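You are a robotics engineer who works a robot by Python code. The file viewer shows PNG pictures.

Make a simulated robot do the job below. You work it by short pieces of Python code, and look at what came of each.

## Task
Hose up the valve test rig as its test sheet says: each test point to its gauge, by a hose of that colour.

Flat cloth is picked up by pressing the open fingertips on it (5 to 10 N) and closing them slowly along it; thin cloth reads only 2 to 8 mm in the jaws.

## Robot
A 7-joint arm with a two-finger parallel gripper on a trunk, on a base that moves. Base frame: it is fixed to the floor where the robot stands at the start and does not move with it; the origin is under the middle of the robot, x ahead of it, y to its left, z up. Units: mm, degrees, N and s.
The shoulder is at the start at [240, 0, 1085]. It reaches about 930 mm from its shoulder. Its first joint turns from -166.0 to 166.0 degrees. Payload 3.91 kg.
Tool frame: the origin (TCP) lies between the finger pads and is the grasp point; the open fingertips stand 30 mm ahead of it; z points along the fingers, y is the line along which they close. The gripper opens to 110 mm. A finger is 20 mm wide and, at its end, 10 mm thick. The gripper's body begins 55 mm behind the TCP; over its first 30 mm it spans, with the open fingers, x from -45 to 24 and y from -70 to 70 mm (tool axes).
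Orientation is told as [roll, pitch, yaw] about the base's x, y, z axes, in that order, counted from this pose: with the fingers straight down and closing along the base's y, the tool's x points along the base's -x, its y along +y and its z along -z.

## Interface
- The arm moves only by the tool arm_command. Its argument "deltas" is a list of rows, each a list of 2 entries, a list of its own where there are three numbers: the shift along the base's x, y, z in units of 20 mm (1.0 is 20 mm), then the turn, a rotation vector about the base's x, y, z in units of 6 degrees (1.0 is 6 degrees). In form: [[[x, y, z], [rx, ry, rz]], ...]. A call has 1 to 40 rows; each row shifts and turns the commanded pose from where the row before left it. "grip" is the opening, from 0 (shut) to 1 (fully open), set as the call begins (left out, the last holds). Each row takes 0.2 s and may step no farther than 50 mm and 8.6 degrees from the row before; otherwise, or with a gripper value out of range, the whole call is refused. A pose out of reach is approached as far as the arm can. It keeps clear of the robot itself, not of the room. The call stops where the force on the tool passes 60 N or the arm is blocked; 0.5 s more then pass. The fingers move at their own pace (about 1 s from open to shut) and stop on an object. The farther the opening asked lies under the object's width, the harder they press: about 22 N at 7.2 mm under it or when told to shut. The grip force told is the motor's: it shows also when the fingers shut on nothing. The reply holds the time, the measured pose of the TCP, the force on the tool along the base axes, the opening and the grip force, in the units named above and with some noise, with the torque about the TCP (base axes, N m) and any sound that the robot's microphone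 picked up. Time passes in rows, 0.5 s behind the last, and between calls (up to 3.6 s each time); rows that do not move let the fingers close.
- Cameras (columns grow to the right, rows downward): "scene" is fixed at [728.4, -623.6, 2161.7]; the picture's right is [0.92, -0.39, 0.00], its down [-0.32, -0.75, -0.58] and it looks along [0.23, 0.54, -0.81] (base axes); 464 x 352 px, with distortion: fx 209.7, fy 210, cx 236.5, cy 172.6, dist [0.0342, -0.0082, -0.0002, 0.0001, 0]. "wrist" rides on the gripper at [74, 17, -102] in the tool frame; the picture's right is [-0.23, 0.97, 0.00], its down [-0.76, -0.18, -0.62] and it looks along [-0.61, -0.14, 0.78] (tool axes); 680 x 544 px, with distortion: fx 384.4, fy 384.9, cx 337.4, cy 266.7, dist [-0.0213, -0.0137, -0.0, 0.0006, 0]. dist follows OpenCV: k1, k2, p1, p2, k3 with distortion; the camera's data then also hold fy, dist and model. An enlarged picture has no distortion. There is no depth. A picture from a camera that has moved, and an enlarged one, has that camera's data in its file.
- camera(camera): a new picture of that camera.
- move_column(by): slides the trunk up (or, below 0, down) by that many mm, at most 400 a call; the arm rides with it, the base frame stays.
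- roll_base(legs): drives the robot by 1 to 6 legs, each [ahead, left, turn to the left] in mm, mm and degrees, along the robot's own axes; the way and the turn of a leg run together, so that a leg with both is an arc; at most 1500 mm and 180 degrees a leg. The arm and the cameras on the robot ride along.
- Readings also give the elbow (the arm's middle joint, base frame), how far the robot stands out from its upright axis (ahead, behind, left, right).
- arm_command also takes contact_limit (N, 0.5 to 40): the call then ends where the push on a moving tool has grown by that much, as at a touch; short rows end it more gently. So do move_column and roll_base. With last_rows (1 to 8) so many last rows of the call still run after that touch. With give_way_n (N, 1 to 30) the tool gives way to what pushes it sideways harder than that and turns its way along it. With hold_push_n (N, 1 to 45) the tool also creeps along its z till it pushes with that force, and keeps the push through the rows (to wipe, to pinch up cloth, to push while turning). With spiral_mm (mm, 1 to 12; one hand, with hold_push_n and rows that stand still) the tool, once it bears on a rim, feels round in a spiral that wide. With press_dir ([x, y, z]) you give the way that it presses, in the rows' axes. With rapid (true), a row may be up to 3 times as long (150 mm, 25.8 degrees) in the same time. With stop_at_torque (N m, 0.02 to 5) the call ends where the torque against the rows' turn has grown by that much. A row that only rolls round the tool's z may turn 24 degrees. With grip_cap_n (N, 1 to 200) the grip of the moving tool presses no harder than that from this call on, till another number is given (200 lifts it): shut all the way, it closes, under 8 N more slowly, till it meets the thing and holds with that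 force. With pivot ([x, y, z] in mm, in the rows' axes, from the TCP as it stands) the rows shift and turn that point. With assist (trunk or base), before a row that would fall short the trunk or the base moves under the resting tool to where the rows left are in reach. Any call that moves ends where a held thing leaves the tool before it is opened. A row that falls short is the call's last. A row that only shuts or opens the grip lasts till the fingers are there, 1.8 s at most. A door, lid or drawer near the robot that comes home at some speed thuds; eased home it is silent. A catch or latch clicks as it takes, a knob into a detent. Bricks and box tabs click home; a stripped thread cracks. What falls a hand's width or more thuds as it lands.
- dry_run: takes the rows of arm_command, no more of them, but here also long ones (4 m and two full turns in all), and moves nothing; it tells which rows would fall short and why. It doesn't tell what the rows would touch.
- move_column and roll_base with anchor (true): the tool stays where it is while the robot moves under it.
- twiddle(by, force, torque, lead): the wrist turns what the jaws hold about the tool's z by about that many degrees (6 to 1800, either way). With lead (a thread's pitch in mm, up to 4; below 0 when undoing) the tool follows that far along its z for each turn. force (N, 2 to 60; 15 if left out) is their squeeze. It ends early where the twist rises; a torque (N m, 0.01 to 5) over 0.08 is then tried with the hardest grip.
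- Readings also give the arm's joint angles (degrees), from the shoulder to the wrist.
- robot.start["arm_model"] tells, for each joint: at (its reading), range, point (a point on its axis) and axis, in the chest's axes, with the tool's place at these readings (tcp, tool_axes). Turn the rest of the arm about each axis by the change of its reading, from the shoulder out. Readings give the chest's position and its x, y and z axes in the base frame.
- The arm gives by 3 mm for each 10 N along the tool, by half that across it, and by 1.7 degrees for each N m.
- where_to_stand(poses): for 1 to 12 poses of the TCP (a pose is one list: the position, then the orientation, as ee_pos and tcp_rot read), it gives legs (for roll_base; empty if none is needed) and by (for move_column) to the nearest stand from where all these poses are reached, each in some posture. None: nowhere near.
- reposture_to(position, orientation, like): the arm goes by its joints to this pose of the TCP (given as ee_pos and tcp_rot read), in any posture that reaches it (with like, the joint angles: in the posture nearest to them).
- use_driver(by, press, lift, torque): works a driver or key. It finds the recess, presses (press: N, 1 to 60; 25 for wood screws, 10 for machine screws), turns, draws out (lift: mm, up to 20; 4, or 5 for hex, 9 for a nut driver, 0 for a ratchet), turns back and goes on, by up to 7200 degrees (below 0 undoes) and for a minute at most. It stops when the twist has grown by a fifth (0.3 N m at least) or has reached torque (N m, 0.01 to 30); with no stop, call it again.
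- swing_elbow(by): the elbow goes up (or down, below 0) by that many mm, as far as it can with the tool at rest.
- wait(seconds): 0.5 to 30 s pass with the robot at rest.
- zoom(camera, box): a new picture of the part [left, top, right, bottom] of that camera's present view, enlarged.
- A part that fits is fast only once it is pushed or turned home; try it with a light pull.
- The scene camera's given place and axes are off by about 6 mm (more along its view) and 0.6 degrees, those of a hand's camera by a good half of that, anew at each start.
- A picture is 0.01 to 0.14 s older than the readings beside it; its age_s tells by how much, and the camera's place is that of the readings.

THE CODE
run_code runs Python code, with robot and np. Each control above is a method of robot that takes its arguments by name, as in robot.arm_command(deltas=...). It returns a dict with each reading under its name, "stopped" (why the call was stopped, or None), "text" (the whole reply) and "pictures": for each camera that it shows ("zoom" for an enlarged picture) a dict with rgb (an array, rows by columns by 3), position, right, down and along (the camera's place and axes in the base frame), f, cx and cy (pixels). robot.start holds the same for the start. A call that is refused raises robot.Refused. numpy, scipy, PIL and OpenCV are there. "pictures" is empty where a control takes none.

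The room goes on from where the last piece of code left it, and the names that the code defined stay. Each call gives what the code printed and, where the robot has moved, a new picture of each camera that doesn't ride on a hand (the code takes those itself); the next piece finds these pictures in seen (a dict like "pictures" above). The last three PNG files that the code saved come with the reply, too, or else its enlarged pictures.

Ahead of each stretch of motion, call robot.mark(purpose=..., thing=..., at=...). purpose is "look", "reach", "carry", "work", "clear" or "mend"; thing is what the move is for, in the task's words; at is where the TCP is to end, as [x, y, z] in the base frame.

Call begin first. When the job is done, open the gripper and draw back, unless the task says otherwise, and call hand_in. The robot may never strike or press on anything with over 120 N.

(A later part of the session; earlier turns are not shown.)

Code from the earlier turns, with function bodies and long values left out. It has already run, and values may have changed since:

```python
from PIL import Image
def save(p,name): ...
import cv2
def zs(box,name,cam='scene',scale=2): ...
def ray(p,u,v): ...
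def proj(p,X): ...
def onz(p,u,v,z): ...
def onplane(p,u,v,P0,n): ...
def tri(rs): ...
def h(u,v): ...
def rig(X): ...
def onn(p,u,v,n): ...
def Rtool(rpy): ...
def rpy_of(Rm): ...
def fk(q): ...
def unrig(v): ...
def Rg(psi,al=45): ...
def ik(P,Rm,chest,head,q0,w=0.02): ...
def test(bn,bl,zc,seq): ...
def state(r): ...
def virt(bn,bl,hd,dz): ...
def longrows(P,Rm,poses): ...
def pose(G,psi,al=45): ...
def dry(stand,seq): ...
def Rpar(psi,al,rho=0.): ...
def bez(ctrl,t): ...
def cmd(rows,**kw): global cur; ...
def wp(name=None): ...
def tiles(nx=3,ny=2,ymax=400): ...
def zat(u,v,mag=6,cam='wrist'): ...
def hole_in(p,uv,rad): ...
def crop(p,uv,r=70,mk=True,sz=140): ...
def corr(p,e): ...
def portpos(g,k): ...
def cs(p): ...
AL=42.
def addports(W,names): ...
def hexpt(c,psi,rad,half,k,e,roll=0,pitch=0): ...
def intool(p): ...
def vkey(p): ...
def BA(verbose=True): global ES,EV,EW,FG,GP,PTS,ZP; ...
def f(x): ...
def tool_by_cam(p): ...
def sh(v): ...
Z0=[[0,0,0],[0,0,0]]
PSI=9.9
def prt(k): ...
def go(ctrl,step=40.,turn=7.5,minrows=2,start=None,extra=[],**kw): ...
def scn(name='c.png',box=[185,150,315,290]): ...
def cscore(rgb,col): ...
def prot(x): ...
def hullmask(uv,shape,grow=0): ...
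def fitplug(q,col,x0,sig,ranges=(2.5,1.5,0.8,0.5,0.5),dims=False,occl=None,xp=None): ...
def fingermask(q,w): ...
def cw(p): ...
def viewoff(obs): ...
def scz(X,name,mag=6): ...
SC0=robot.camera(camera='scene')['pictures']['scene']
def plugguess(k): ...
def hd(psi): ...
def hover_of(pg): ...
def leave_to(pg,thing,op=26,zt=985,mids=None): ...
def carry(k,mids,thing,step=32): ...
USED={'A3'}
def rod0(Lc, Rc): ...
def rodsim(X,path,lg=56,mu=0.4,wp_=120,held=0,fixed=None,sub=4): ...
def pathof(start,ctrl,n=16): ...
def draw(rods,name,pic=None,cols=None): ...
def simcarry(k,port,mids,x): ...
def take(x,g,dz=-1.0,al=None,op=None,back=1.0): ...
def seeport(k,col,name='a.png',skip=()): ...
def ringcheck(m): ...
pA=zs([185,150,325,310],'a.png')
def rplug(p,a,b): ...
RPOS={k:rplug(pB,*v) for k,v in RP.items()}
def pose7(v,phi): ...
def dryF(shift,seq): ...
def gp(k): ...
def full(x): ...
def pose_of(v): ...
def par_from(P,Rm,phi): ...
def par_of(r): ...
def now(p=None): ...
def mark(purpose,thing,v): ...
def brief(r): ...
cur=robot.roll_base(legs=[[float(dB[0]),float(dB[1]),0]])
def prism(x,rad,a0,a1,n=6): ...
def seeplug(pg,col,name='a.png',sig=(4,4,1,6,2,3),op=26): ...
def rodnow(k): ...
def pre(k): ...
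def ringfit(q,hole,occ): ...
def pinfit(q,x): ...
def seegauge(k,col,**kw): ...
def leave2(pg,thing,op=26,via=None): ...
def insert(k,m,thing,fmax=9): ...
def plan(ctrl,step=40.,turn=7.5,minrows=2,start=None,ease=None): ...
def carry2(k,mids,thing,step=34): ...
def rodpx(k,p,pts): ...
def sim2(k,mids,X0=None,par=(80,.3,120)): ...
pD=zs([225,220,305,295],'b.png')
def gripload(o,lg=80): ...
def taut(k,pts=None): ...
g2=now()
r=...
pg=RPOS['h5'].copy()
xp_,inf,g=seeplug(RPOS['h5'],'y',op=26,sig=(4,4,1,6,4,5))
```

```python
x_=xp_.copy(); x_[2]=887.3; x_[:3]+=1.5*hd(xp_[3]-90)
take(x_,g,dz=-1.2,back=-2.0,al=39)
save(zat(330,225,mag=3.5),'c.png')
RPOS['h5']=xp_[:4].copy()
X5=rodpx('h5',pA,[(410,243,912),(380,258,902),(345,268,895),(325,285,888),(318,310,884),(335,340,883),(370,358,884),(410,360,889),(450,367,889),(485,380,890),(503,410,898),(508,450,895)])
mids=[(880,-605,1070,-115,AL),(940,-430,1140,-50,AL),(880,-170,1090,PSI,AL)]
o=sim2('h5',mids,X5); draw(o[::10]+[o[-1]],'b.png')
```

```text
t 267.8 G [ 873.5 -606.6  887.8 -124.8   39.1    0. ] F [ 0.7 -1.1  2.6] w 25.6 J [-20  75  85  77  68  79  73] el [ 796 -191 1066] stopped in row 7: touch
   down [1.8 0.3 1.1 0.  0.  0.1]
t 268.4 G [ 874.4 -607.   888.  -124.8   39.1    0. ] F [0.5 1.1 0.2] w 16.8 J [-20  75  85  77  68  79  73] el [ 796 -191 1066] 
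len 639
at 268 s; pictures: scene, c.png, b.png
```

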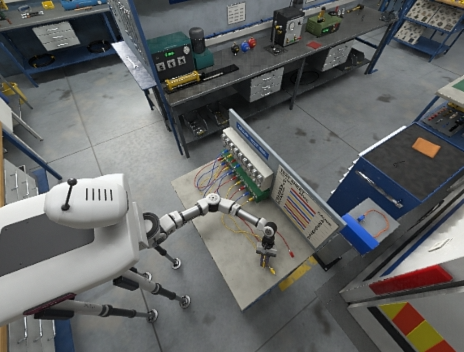

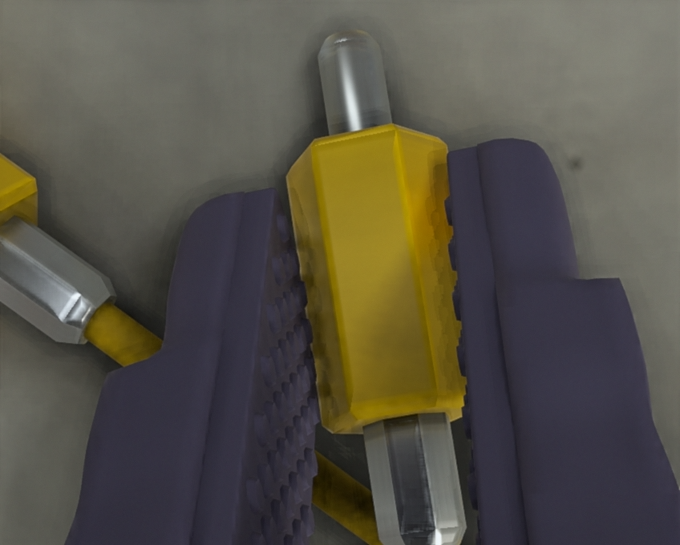

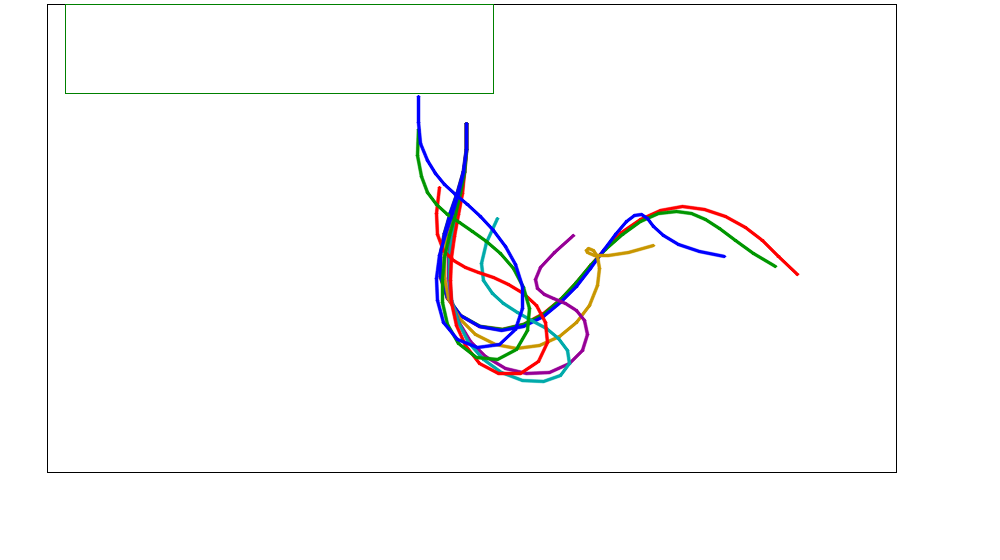

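```python
carry2('G8',mids,'yellow hose from LS to gauge 8')
m=seegauge('G8','y'); pn=scn('b.png',[185,135,325,295])
def sidecheck(m,k,name='c.png'):
    u,v=proj(cs(SC0),unrig(prt(k)-[22,0,0]))[0]; p=robot.zoom(camera='scene',box=[int(u-39),int(v-29),int(u+38),int(v+30)])['pictures']['zoom']
    c=proj(cs(p),unrig(prt(k)-[22,0,0]))[0]; S=5; im=cv2.resize(p['rgb'],None,fx=S,fy=S,interpolation=cv2.INTER_CUBIC)
    for X in [m['hole'],m['tip'],m['tip']-[14.5,0,0]]:
        q=(proj(cs(p),unrig(X))[0]+.5)*S-.5; cv2.drawMarker(im,(int(q[0]),int(q[1])),(255,0,255),cv2.MARKER_CROSS,10,1)
    Image.fromarray(cv2.getRectSubPix(im,(420,300),(float(c[0]*S),float(c[1]*S)))).save(name)
sidecheck(m,'G8')
```

```text
dn 0 26
t 273.9 G [1046.5 -186.3 1042.7   10.    41.8    0. ] F [ 0.5 -0.2 -0.7] w 16.6 J [-72 101  88 113 115  64 -60] el [ 643   70 1220] 
in hand [-0.  -0.1  1.5] [ 9.8 -1.5 -0.3] {'n': 48.0, 'good': 45.0, 'rms': 0.14, 'cost': 3.9} holes ['G8', 'G7', 'G9', 'G6'] off [ 0.3 -0.5 -1.8] res 0.14 
  hole-tip [14.4 -1.   1.7]
  pin: side -0.13 width 6.75 end 28.1
at 274 s; pictures: scene, a.png, b.png, c.png
```

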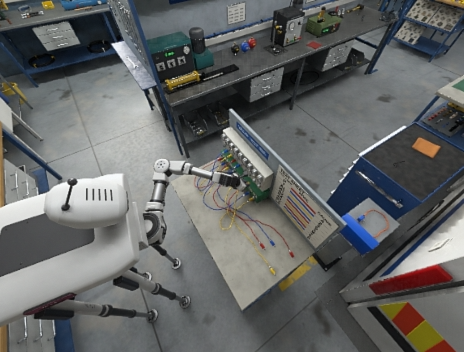

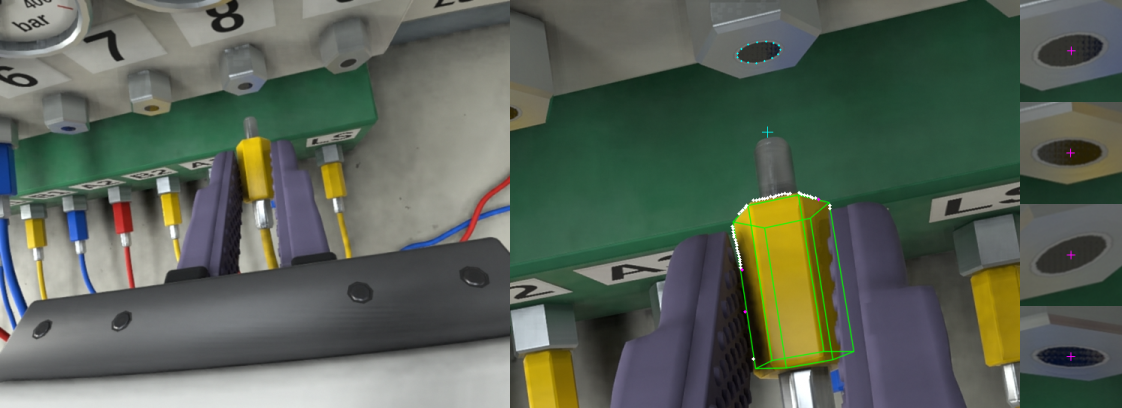

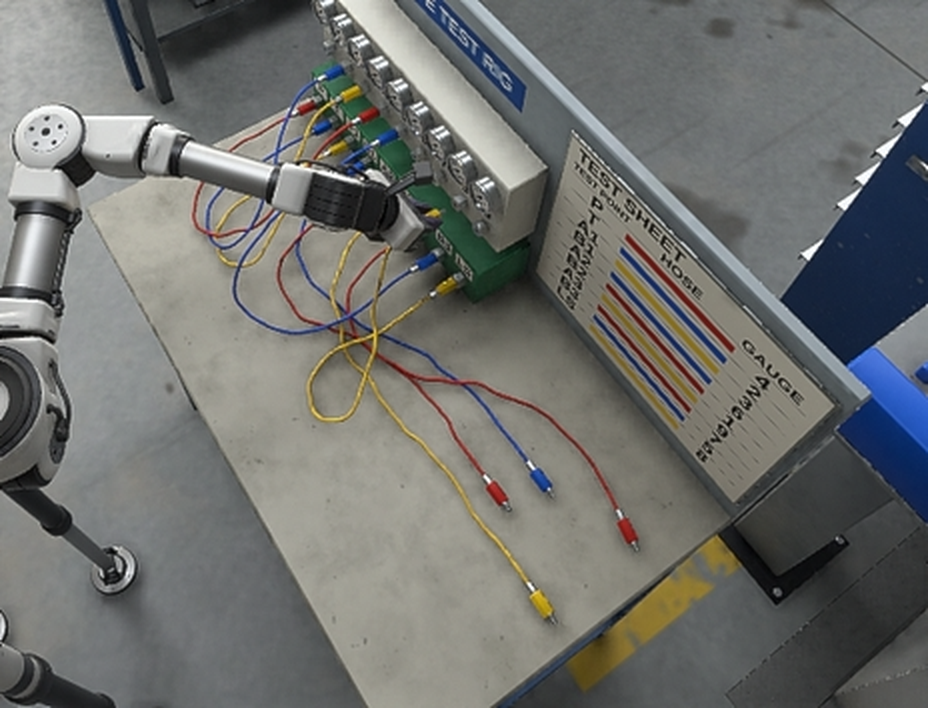

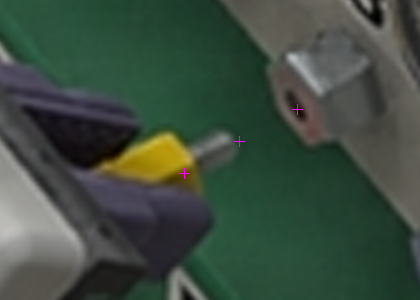

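```python
m['hole']=m['hole']+[0,0,0.4]
insert('G8',m,'yellow plug at gauge 8')
RPOS['h9']=rplug(pD,(742,374),(697,281)); print(RPOS['h9'])
leave2(RPOS['h9'],('yellow plug in gauge 8','free plug of the red hose from A3'),op=28,via=np.r_[950,-480,1090,-60,AL,0])
xp_,inf,g=seeplug(RPOS['h9'],'r',op=28); pn=scn('b.png',[185,135,325,295])
```

```text
t 277.7 G [1074.2 -185.9 1044.6   10.2   41.6   -0.2] F [-1.4  1.7 -3.5] w 16.6 J [-68 101  88 107 113  63 -58] el [ 660   60 1223] stopped in row 16: touch
   depth 13.8 lateral [0.2 1.8] snap False
Traceback (most recent call last):
  File "code87", line 3, in <module>
    insert('G8',m,'yellow plug at gauge 8')
    ~~~~~~^^^^^^^^^^^^^^^^^^^^^^^^^^^^^^^^^
  File "code63", line 14, in insert
    if not r['stopped'] or depth<9.5 or not snap: raise RuntimeError('not home')
                                                  ^^^^^^^^^^^^^^^^^^^^^^^^^^^^^^
RuntimeError: not home
at 278 s; pictures: scene
```

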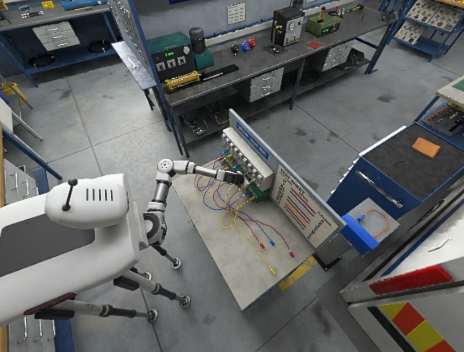

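```python
save(zat(330,188,mag=2.8),'a.png'); g=now()
r=cmd([sh((0.5,0.4,-1.0))]+[sh((0.9,0,0))]*8,contact_limit=12); g2=now(); print(g2-g)
save(zat(330,188,mag=2.8),'b.png')
```

```text
t 280.2 G [1075.5 -185.6 1044.5    9.8   41.6   -0.2] F [-3.5  0.3 -4.1] w 16.6 J [-68 101  88 107 113  62 -57] el [ 658   61 1224] stopped in row 9: touch heard: snap
[ 2.1  0.5 -2.  -0.4 -0.1 -0.1]
at 280 s; pictures: scene, a.png, b.png
```

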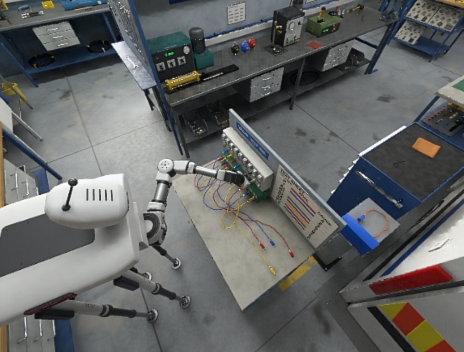

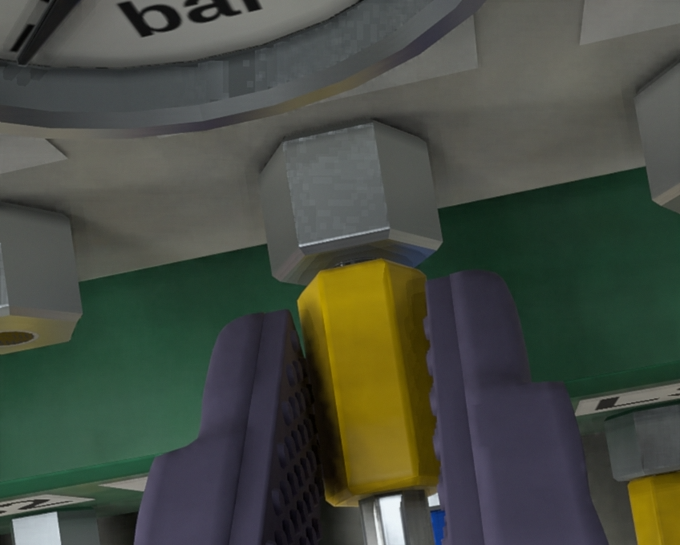

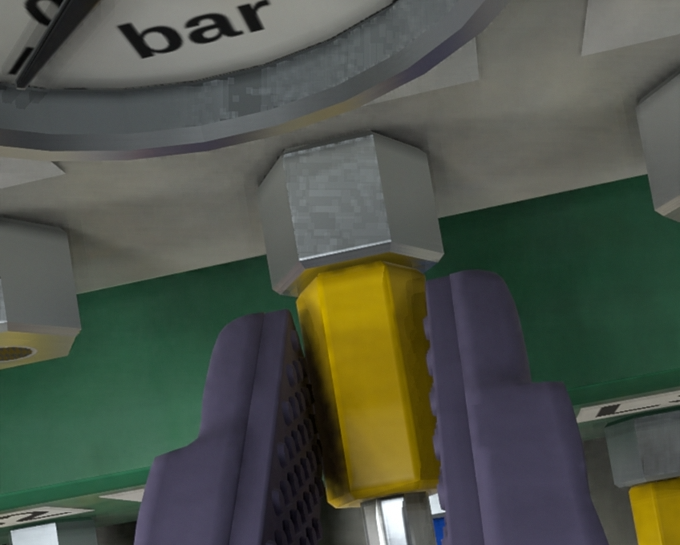

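```python
r=cmd([sh((-0.8,0,0))]*7,contact_limit=4.5); g3=now(); print(g3-g2)
assert r['stopped'] and g2[0]-g3[0]<2.8
USED.add('G8')
RPOS['h9']=rplug(pD,(742,374),(697,281)); print(RPOS['h9'])
leave2(RPOS['h9'],('yellow plug in gauge 8','free plug of the red hose from A3'),op=28,via=np.r_[950,-480,1090,-60,AL,0])
xp_,inf,g=seeplug(RPOS['h9'],'r',op=28); pn=scn('b.png',[185,135,325,295])
```

```text
t 281.4 G [1075.5 -185.6 1044.4    9.9   42.1   -0.4] F [-2.3  0.3 -4. ] w 16.6 J [-68 101  88 107 114  62 -58] el [ 658   60 1218] stopped in row 4: touch
[ 0.1  0.1  0.5  0.   0.4 -0.2]
[1046.8 -655.4  888.6  -93.9]
t 283.0 G [1075.6 -185.7 1044.3    9.7   42.2   -0.4] F [ 0.2 -0.  -0.1] w 27.9 J [-69 101  88 107 114  62 -58] el [ 657   59 1225] 
t 286.9 G [1048.5 -639.8  924.7  -93.9   42.3    0.2] F [-0.  -0.2  0. ] w 27.9 J [-8 80 78 42 67 72 67] el [ 797 -269 1103] 
plug [1046.  -656.5  887.   -92.9    0.5   -1.4] guess [1046.8 -655.4  888.6  -93.9] {'n': 130.0, 'good': 130.0, 'rms': 0.06, 'cost': 3.21}
at 287 s; pictures: scene, a.png, b.png
```

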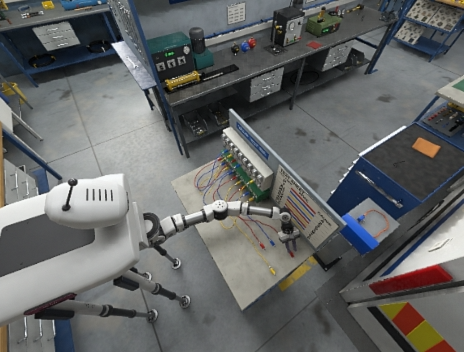

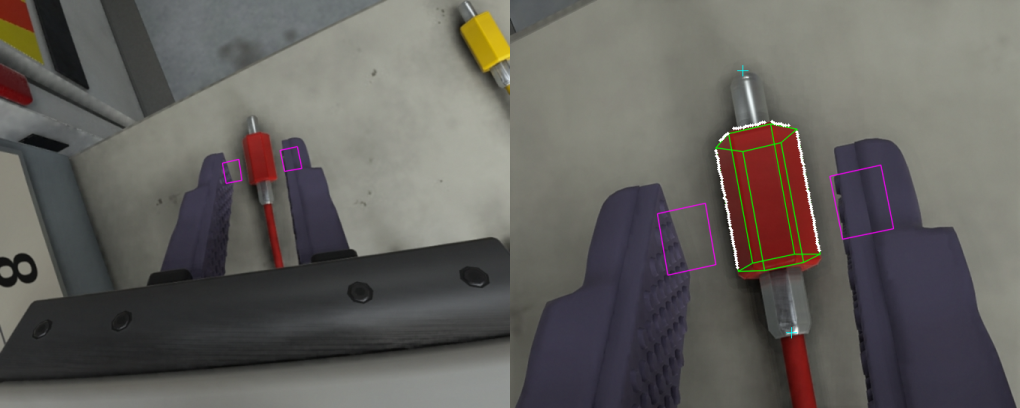

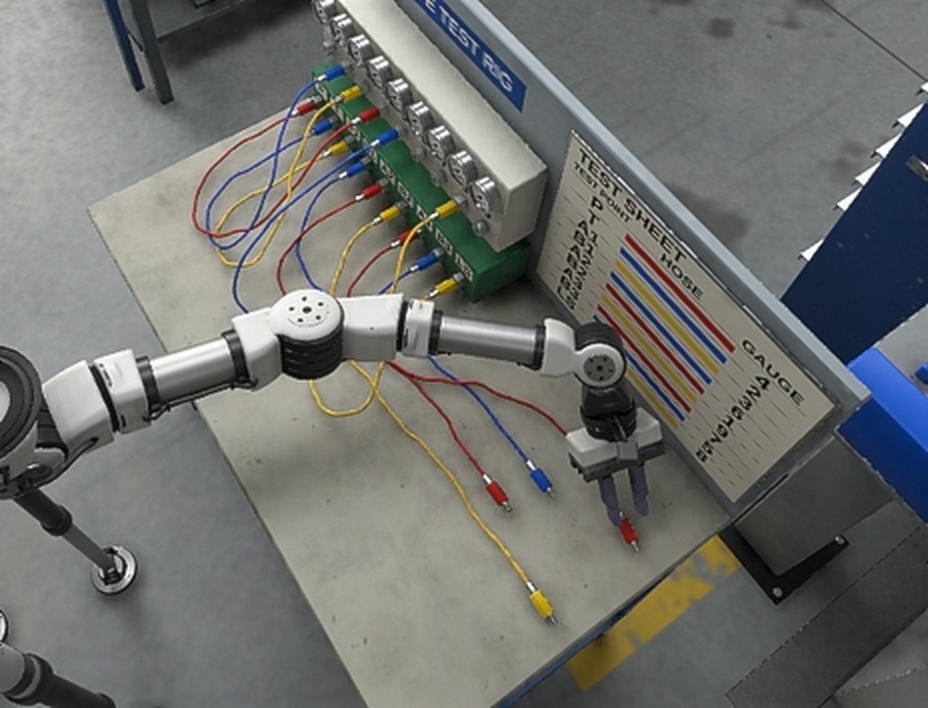

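```python
take(xp_,g,dz=-1.6,back=0.5)
carry2('G7',[(1030,-645,1070,-88,AL),(830,-420,1130,-40,AL),(830,-120,1100,5,AL)],'red hose from A3 to gauge 7')
m=seegauge('G7','r'); pn=scn('b.png',[185,135,325,295]); sidecheck(m,'G7')
```

```text
t 289.2 G [1047.1 -655.9  886.9  -92.9   41.8   -0.1] F [ 0.6 -1.3  1.3] w 28.1 J [-4 78 78 37 68 69 69] el [ 792 -291 1085] 
   down [-0.3 -1.3  1.4  0.1 -0.4 -0.1]
t 290.0 G [1047.2 -655.5  886.9  -92.8   41.8   -0. ] F [ 0.1 -0.2  0.3] w 16.6 J [-4 78 78 37 68 69 69] el [ 792 -291 1087] 
dn 0 26
t 295.7 G [1046.3 -131.1 1043.9   10.1   42.3   -0.1] F [0.2 0.2 0.4] w 16.6 J [-78 100  87 112 112  60 -53] el [ 607   94 1217] 
in hand [-1.2 -0.   1.4] [ 9.7 -0.3 -4.1] {'n': 52.0, 'good': 49.0, 'rms': 0.15, 'cost': 4.45} holes ['G7', 'G6', 'G9'] off [-0.8 -0.8 -0.2] res 0.02 
  hole-tip [15.3 -3.5  1.6]
  pin: side 0.05 width 6.70 end 28.6
at 296 s; pictures: scene, a.png, b.png, c.png
```

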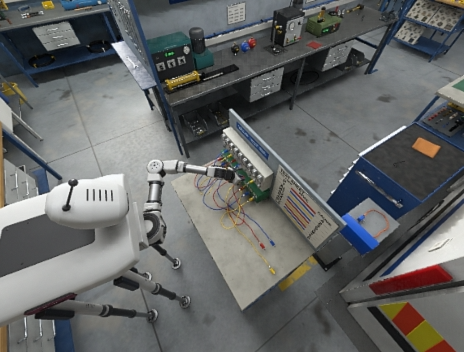

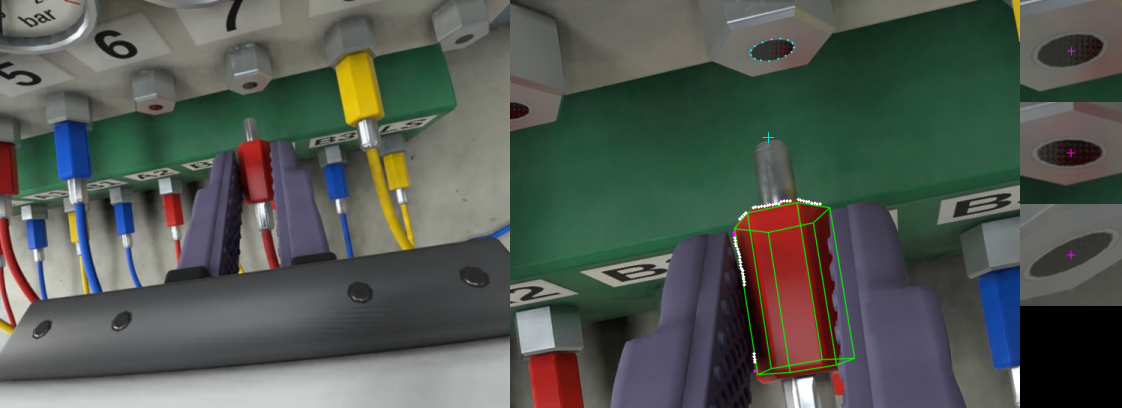

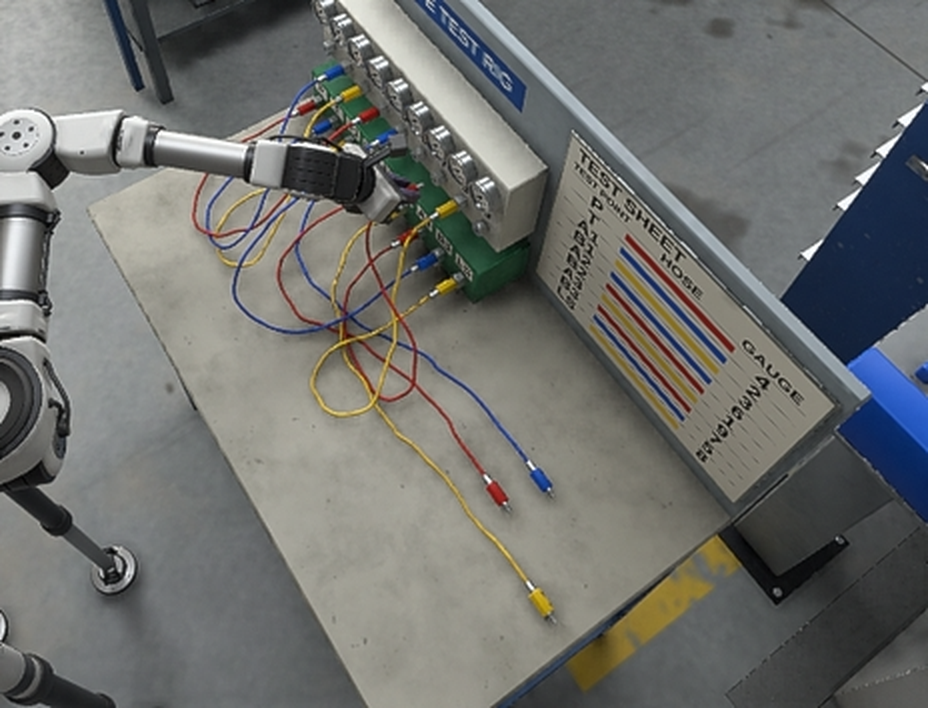

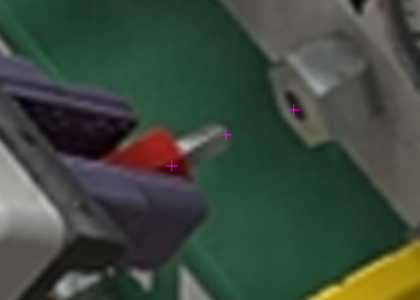

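```python
insert('G7',m,'red plug at gauge 7',fmax=12)
RPOS['h6']=rplug(pD,(563,526),(505,440)); print(RPOS['h6'])
leave2(RPOS['h6'],('red plug in gauge 7','free plug of the yellow hose from B2'),op=28,via=np.r_[900,-470,1110,-55,AL,0])
xp_,inf,g=seeplug(RPOS['h6'],'y',op=28)
```

```text
t 298.4 G [1063.7 -137.2 1045.7   10.    41.5   -0.1] F [-3.6  0.4 -0.7] w 16.6 J [-75 100  87 108 111  61 -52] el [ 625   84 1220] stopped in row 11: touch
   depth 3.2 lateral [-2.8  1.6] snap False
Traceback (most recent call last):
  File "code91", line 2, in <module>
    insert('G7',m,'red plug at gauge 7',fmax=12)
    ~~~~~~^^^^^^^^^^^^^^^^^^^^^^^^^^^^^^^^^^^^^^
  File "code63", line 14, in insert
    if not r['stopped'] or depth<9.5 or not snap: raise RuntimeError('not home')
                                                  ^^^^^^^^^^^^^^^^^^^^^^^^^^^^^^
RuntimeError: not home
at 298 s; pictures: scene
```

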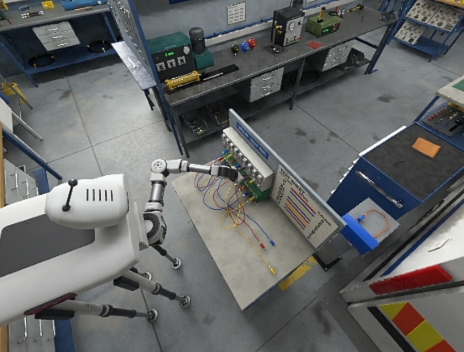

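```python
m=seegauge('G7','r'); save(zat(330,150,mag=6),'b.png'); sidecheck(m,'G7')
```

```text
in hand [-1.2 -0.   1.4] [ 9.6 -0.1 -2.4] {'n': 51.0, 'good': 48.0, 'rms': 0.12, 'cost': 3.04} holes ['G6', 'G9'] off [ 0.3 -0.5 -0.1] res 0.16 
  hole-tip [-2.1  3.1 -1.7]
  pin: side -0.00 width 7.05 end 28.1
at 298 s; pictures: a.png, b.png, c.png
```

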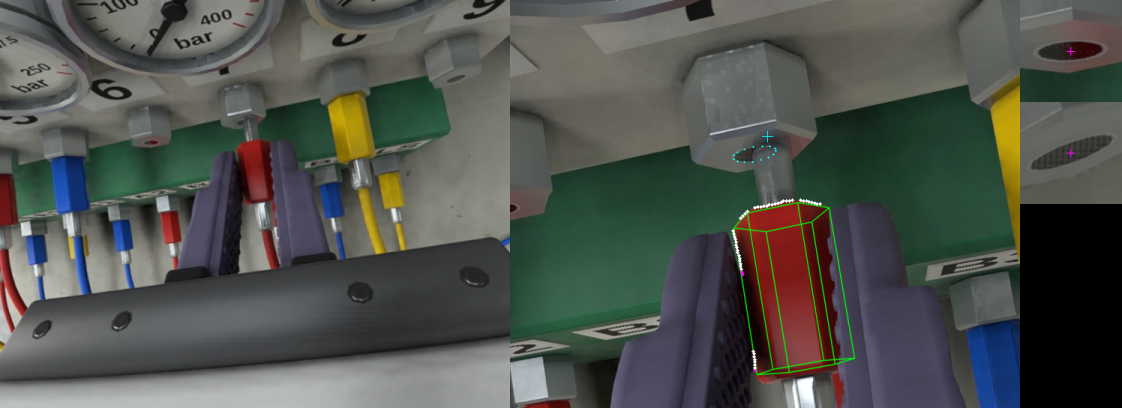

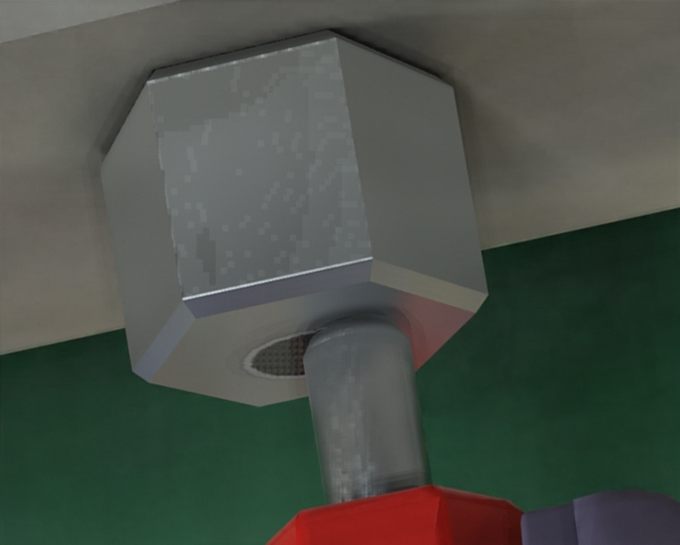

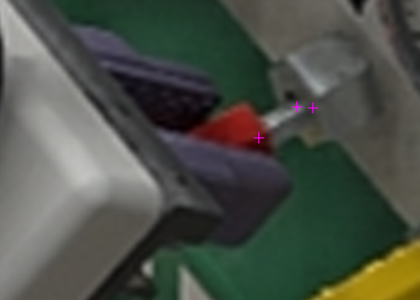

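```python
g=now()
r=cmd([sh((-2.5,0.5,0)),sh((-0.5,2.4,-1.4)),Z0]+[sh((1.8,0,0))]*7+[sh((1.3,0,0))]*9,contact_limit=12); g2=now(); print(g2-g)
save(zat(330,188,mag=2.8),'a.png')
if 'snap' in r['text'] and r['stopped']:
    r=cmd([sh((-0.8,0,0))]*8,contact_limit=4.5); print(now()-g2)
```

```text
t 302.2 G [1077.1 -134.3 1044.7   10.    41.7    0.1] F [-3.5  1.2 -1. ] w 16.6 J [-73 100  88 105 111  60 -51] el [ 634   77 1215] stopped in row 16: touch heard: snap
[13.   4.  -2.6  0.2  0.2  0.2]
t 303.7 G [1077.1 -134.2 1044.7   10.1   42.3   -0.1] F [ 1.3 -0.5  0.1] w 16.6 J [-74 100  88 106 111  60 -51] el [ 634   79 1213] stopped in row 5: touch
[-0.5 -0.8 -0.2  0.   0.4 -0.3]
at 304 s; pictures: scene, a.png
```

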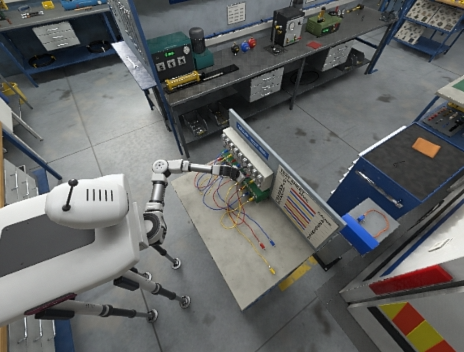

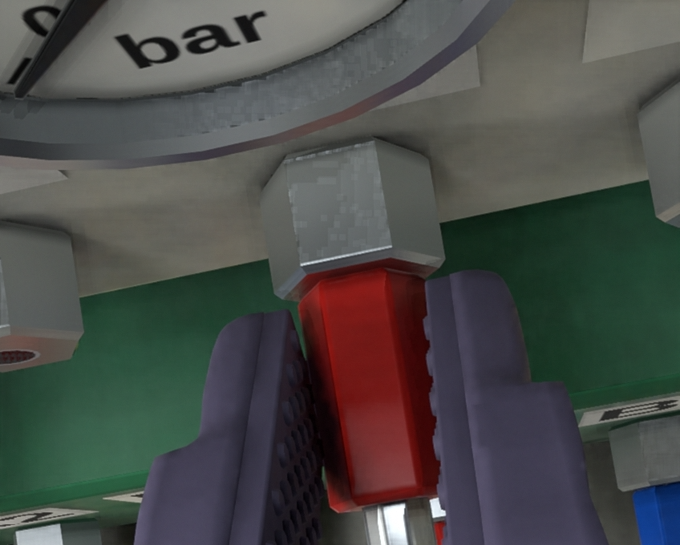

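```python
USED.add('G7')
def insert2(k,col,m,thing,fmax=12):
    g=m['g']; dl=m['hole']-m['tip']
    if abs(dl[1])>8 or abs(dl[2])>8 or not 8<dl[0]<24 or m['inf']['good']<30: raise RuntimeError('check the fit')
    e0=np.array([dl[0]-6,dl[1],dl[2],0,0,0])
    mark('work','push the '+thing+' home',g+e0+[20,0,0,0,0,0])
    rows,vs=plan([g+e0*[0.4,1,1,1,1,0],g+e0],step=5,start=g); cmd(rows)
    m=seegauge(k,col,name='c.png'); g=m['g']; dl=m['hole']-m['tip']+[0,0,0.2]
    if abs(dl[1])>4 or abs(dl[2])>4 or not 2.5<dl[0]<11: raise RuntimeError('check the second fit')
    rows=[sh(((dl[0]-2)/2,dl[1]*0.6,dl[2]*0.6)),sh(((dl[0]-2)/2,dl[1]*0.4,dl[2]*0.4))]+[sh((2,0,0))]*6+[sh((1.3,0,0))]*10
    r=cmd(rows,contact_limit=fmax); g2=now(); depth=g2[0]-g[0]-dl[0]; snap='snap' in r['text']
    print('   depth',round(depth,1),'lateral',(g2-g)[1:3]-dl[1:],'snap',snap)
    if not r['stopped'] or depth<9.5 or not snap: raise RuntimeError('not home')
    r=cmd([sh((-0.8,0,0))]*8,contact_limit=4.5); g3=now(); print('   pull moved',round(g3[0]-g2[0],1))
    if not r['stopped'] or g2[0]-g3[0]>2.8: raise RuntimeError('did not hold')
    USED.add(k)
RPOS['h6']=rplug(pD,(563,526),(505,440)); print(RPOS['h6'])
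leave2(RPOS['h6'],('red plug in gauge 7','free plug of the yellow hose from B2'),op=28,via=np.r_[900,-470,1110,-55,AL,0])
xp_,inf,g=seeplug(RPOS['h6'],'y',op=28)
```

```text
[ 895.  -661.8  888.6  -80.9]
t 304.4 G [1077.3 -133.8 1043.4   10.1   42.3   -0.1] F [ 0.3 -0.4  0.3] w 27.5 J [-74 100  88 106 111  60 -51] el [ 634   79 1213] 
t 308.0 G [ 893.8 -643.9  923.7  -81.1   41.8    0. ] F [-0.  -0.1  0.3] w 27.5 J [-28  83  91  97  87  49  16] el [ 794 -145 1103] 
plug [ 895.  -660.8  887.7  -78.9   -0.     0.1] guess [ 895.  -661.8  888.6  -80.9] {'n': 130.0, 'good': 130.0, 'rms': 0.06, 'cost': 2.6}
at 308 s; pictures: scene, a.png
```

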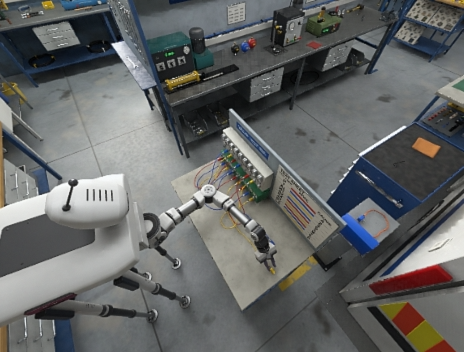

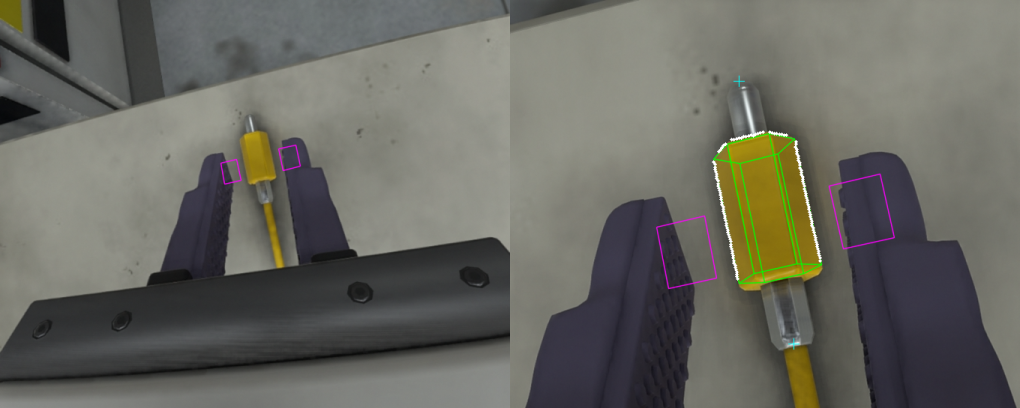

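```python
take(xp_,g,dz=-1.6,back=1.2)
carry2('G9',[(890,-650,1060,-74,AL),(770,-430,1110,-25,AL),(830,-200,1085,PSI,AL)],'yellow hose from B2 to gauge 9')
m=seegauge('G9','y'); pn=scn('b.png',[185,135,325,295]); sidecheck(m,'G9')
```

```text
t 310.3 G [ 896.8 -659.1  887.   -78.7   41.9   -0.1] F [-0.7 -0.5 -0.1] w 27.5 J [-26  80  94  95  91  45  13] el [ 794 -158 1091] 
   down [ 0.4 -1.5  0.6  0.2 -0.1 -0.1]
t 311.1 G [ 897.4 -658.8  887.2  -78.7   41.9   -0.1] F [ 0.3 -0.6 -0.2] w 16.9 J [-26  80  94  95  91  45  13] el [ 794 -158 1091] 
dn 0 23
t 316.1 G [1045.6 -237.8 1044.3    9.8   42.     0.1] F [ 0.7 -0.2 -0.1] w 16.7 J [-65 100  86 113 117  69 -65] el [ 673   50 1212] 
in hand [0.9 0.  1.6] [10.5  0.7 -0.4] {'n': 54.0, 'good': 51.0, 'rms': 0.13, 'cost': 4.23} holes ['G9'] off [-1.4  0.2 -0.6] res 0.01 
  hole-tip [13.4 -1.4  0.3]
  pin: side -0.10 width 6.95 end 28.3
at 316 s; pictures: scene, a.png, b.png, c.png
```

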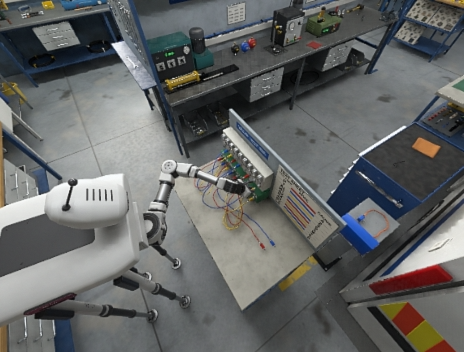

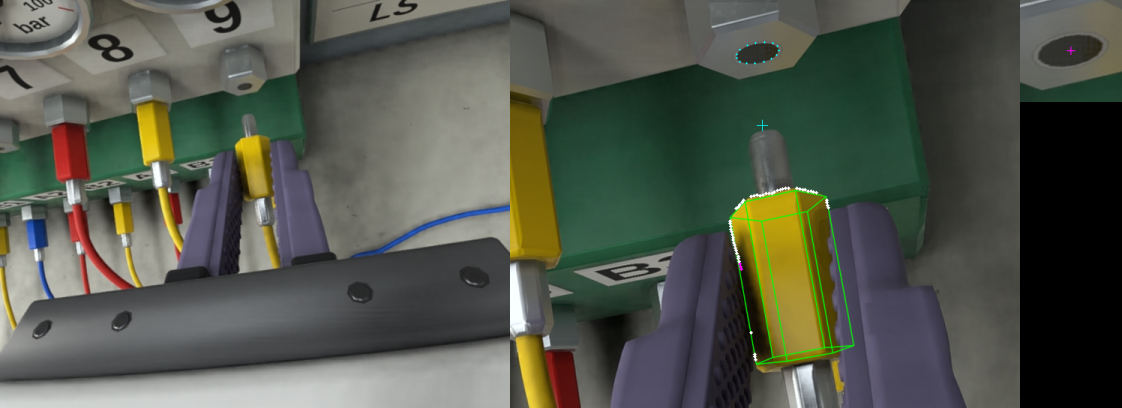

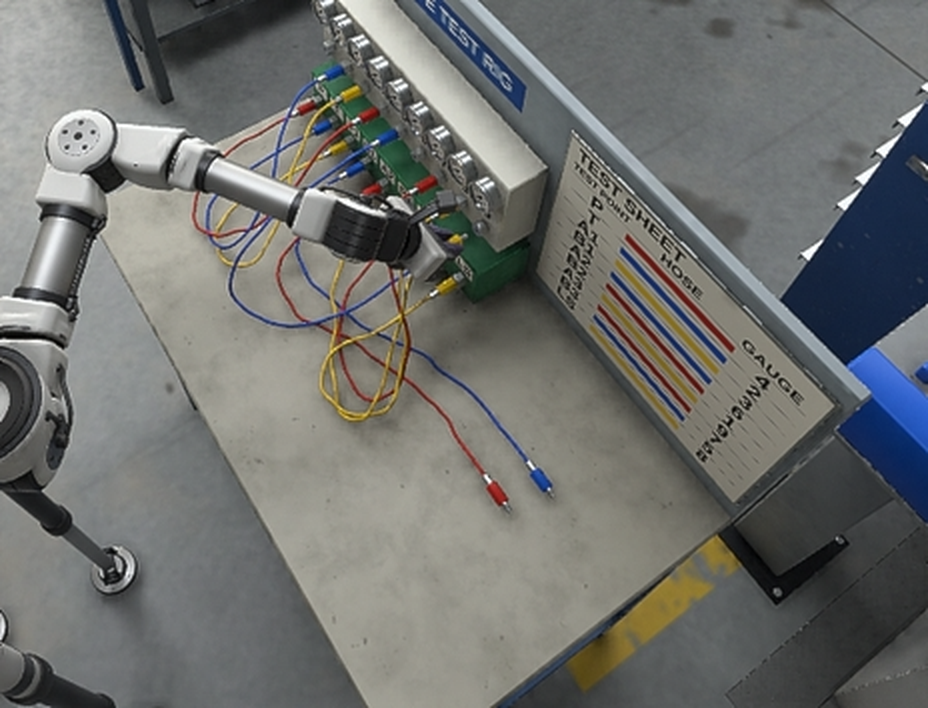

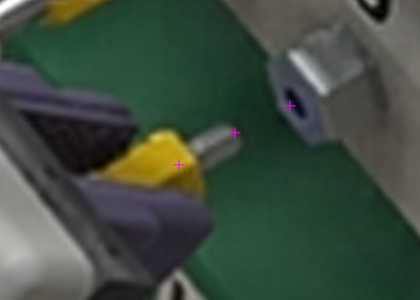

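```python
insert2('G9','y',m,'yellow plug at gauge 9')
RPOS['h7']=rplug(pn,(509,511),(484,473)); print(RPOS['h7'])
leave2(RPOS['h7'],('yellow plug in gauge 9','free plug of the red hose from A2'),op=28,via=np.r_[930,-430,1120,-50,AL,0])
xp_,inf,g=seeplug(RPOS['h7'],'r',op=28); pn=scn('b.png',[185,135,325,295])
```

```text
t 317.0 G [1053.4 -237.8 1044.9    9.7   42.     0.1] F [ 0.4 -0.5 -0.2] w 16.7 J [-65  99  86 112 117  69 -64] el [ 675   46 1217] 
in hand [0.9 0.  1.6] [10.2  0.6 -0.6] {'n': 54.0, 'good': 54.0, 'rms': 0.11, 'cost': 3.63} holes ['G9'] off [0.6 0.2 0.3] res 0.0 
  hole-tip [ 5.9 -0.8  1.6]
  pin: side -0.08 width 6.95 end 28.3
t 319.1 G [1060.7 -238.6 1047.2    9.8   41.7    0. ] F [-3.3 -0.   0.5] w 16.7 J [-64  99  86 110 116  68 -63] el [ 679   43 1213] stopped in row 8: touch
   depth 1.7 lateral [-0.2  1.2] snap False
Traceback (most recent call last):
  File "code96", line 2, in <module>
    insert2('G9','y',m,'yellow plug at gauge 9')
    ~~~~~~~^^^^^^^^^^^^^^^^^^^^^^^^^^^^^^^^^^^^^
  File "code94", line 14, in insert2
    if not r['stopped'] or depth<9.5 or not snap: raise RuntimeError('not home')
                                                  ^^^^^^^^^^^^^^^^^^^^^^^^^^^^^^
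RuntimeError: not home
at 319 s; pictures: scene, c.png
```

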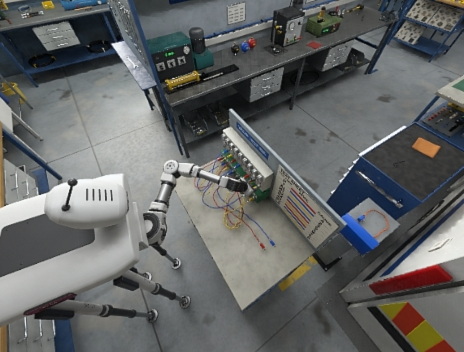

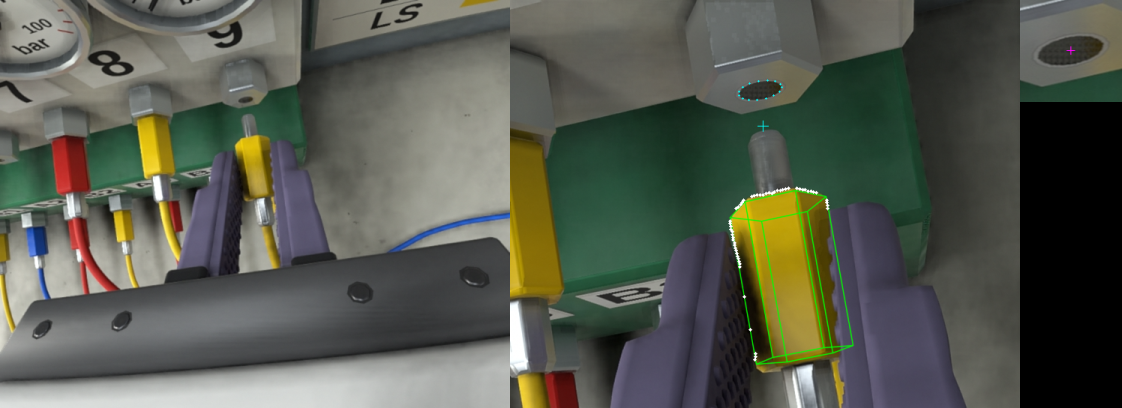

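```python
m=seegauge('G9','y'); save(zat(330,150,mag=6),'b.png'); sidecheck(m,'G9'); print(now())
```

```text
in hand [0.9 0.  1.6] [10.4  0.7 -0.1] {'n': 54.0, 'good': 52.0, 'rms': 0.12, 'cost': 3.95} holes [] off [0. 0. 0.] res None 
  hole-tip [-2.3 -0.2 -1.7]
  pin: side -0.05 width 7.07 end 27.7
[1061.9 -240.3 1045.5    9.8   41.6   -0. ]
at 319 s; pictures: a.png, b.png, c.png
```

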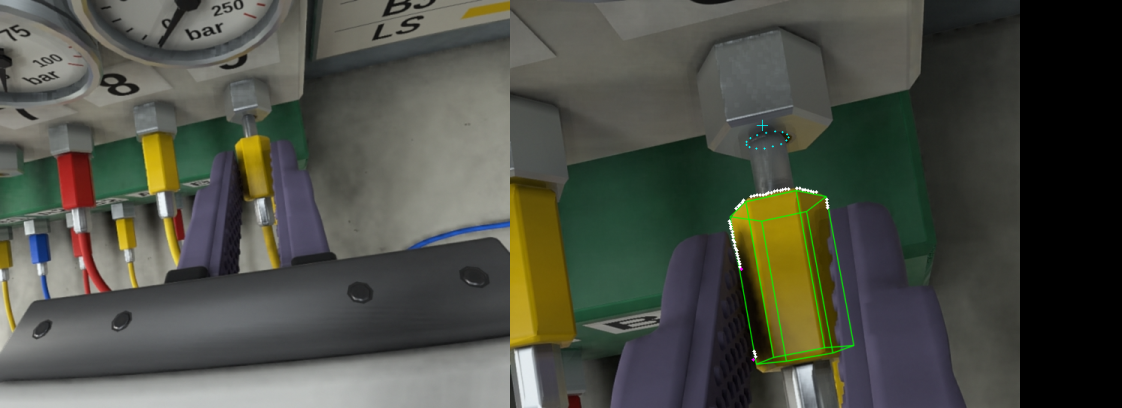

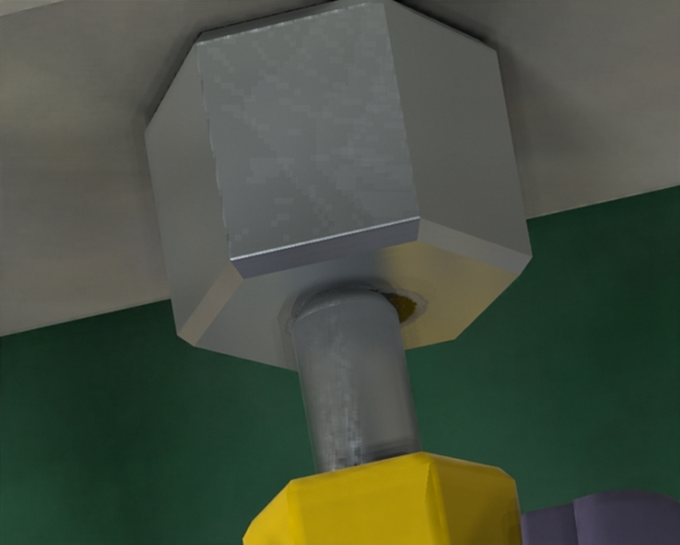

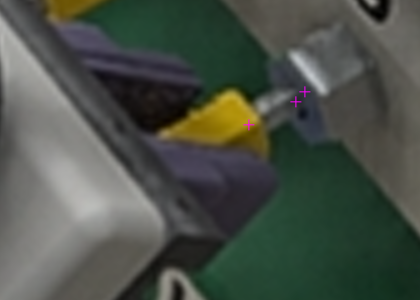

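```python
g=now()
r=cmd([sh((-2.2,0,-0.4)),sh((-0.3,-0.6,-1.7)),Z0]+[sh((1.8,0,0))]*7+[sh((1.3,0,0))]*9,contact_limit=12); g2=now(); print(g2-g)
save(zat(330,188,mag=2.8),'a.png')
if 'snap' in r['text'] and r['stopped']:
    r=cmd([sh((-0.8,0,0))]*8,contact_limit=4.5); print(now()-g2)
pn=scn('b.png',[185,135,325,295])
```

```text
t 322.9 G [1074.4 -238.7 1044.1    9.9   42.     0.3] F [-2.7  2.6 -0.3] w 16.7 J [-62  99  87 108 117  68 -62] el [ 688   36 1211] stopped in row 16: touch heard: snap
[12.4 -0.9 -1.4 -0.   0.3  0.3]
t 324.3 G [1074.4 -238.7 1044.2    9.8   42.4    0.1] F [1.3 0.2 0.1] w 16.7 J [-62  99  87 108 117  68 -63] el [ 688   38 1210] stopped in row 4: touch
[ 0.2 -0.   0.4  0.   0.3 -0.2]
at 324 s; pictures: scene, a.png, b.png
```

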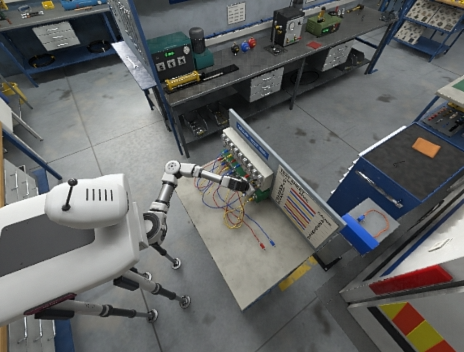

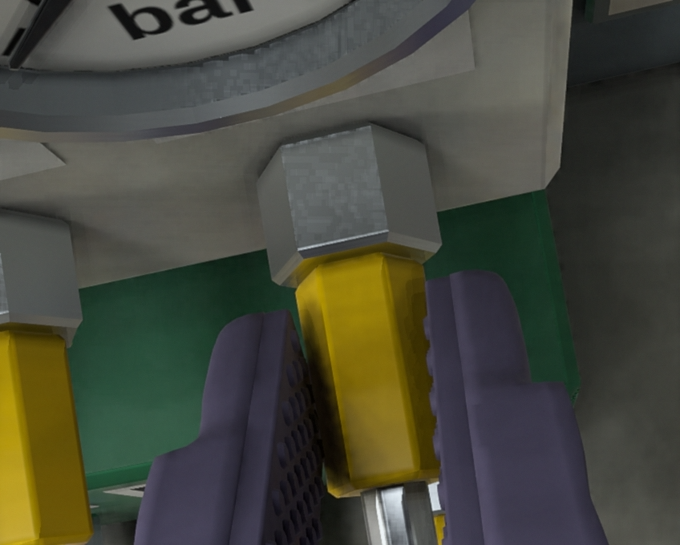

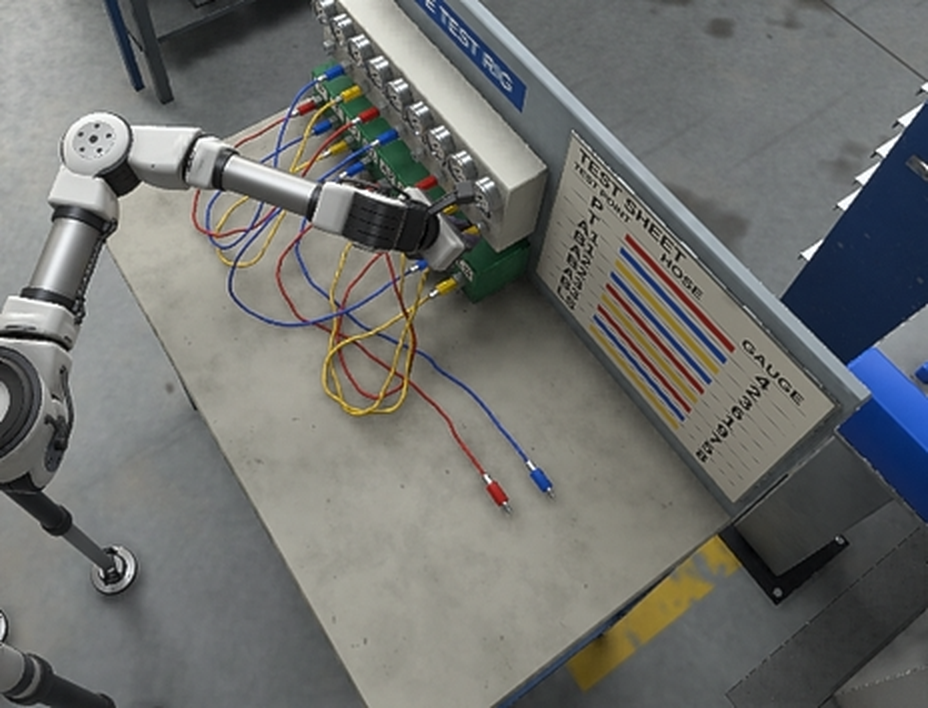

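```python
USED.add('G9')
RPOS['h7']=rplug(pn,(509,511),(484,473)); RPOS['h8']=rplug(pn,(553,497),(529,461)); print(RPOS['h7'],RPOS['h8'])
X7=rodpx('h7',pn,[(345,205,917),(315,225,903),(290,250,888),(279,275,883),(285,298,883),(303,320,883),(330,333,883),(355,343,883),(385,365,883),(415,388,883),(440,412,883),(460,445,883)])
bundle=np.array([rig(onz(cs(pn),*h(u,v),z)) for u,v,z in[(450,290,923),(400,315,900),(335,348,888),(323,375,884),(335,403,884),(360,414,884),(390,411,890),(405,390,905),(412,330,980)]]); print(bundle.round())
loop3=np.array([rig(onz(cs(pn),*h(u,v),z)) for u,v,z in[(420,265,923),(370,297,905),(320,322,895),(275,326,890),(240,308,895),(230,285,910),(250,245,960)]]); print(loop3.round())
def simseg(k,segs,X0,par=(80,.35,120)):
    st=np.r_[RPOS[k],AL,0]; p=[]
    for sg in segs: p+=pathof(st,sg,12); st=sg[-1]
    return rodsim(X0,p,*par,held=1,fixed=True,sub=3)
segs=[[(915,-525,950,-85,AL),(760,-560,945,-100,AL),(660,-500,945,-105,AL)],[(680,-430,990,-90,AL),(810,-260,1090,-45,AL),(780,150,1110,0,AL),pre('G1')]]
o=simseg('h7',segs,X7); rs=o[::9]+[o[-1]]
draw(rs+[bundle,loop3],'a.png',cols=([(255,0,0),(0,150,0),(0,0,255),(200,150,0),(150,0,150),(0,170,170)]*3)[:len(rs)]+[(0,0,0)]*2)
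```

```text
[ 931.8 -518.   888.6  -82.4] [ 993.3 -537.5  888.6  -83.4]
len 628
[[1047. -247.  923.]
 [ 967. -231.  900.]
 [ 859. -217.  888.]
 [ 823. -242.  884.]
 [ 815. -289.  884.]
 [ 837. -322.  884.]
 [ 874. -344.  890.]
 [ 906. -335.  905.]
 [ 945. -292.  980.]]
[[1033. -187.  923.]
 [ 944. -182.  905.]
 [ 861. -172.  895.]
 [ 802. -138.  890.]
 [ 771.  -84.  895.]
 [ 775.  -49.  910.]
 [ 826.  -33.  960.]]
at 324 s; pictures: a.png
```

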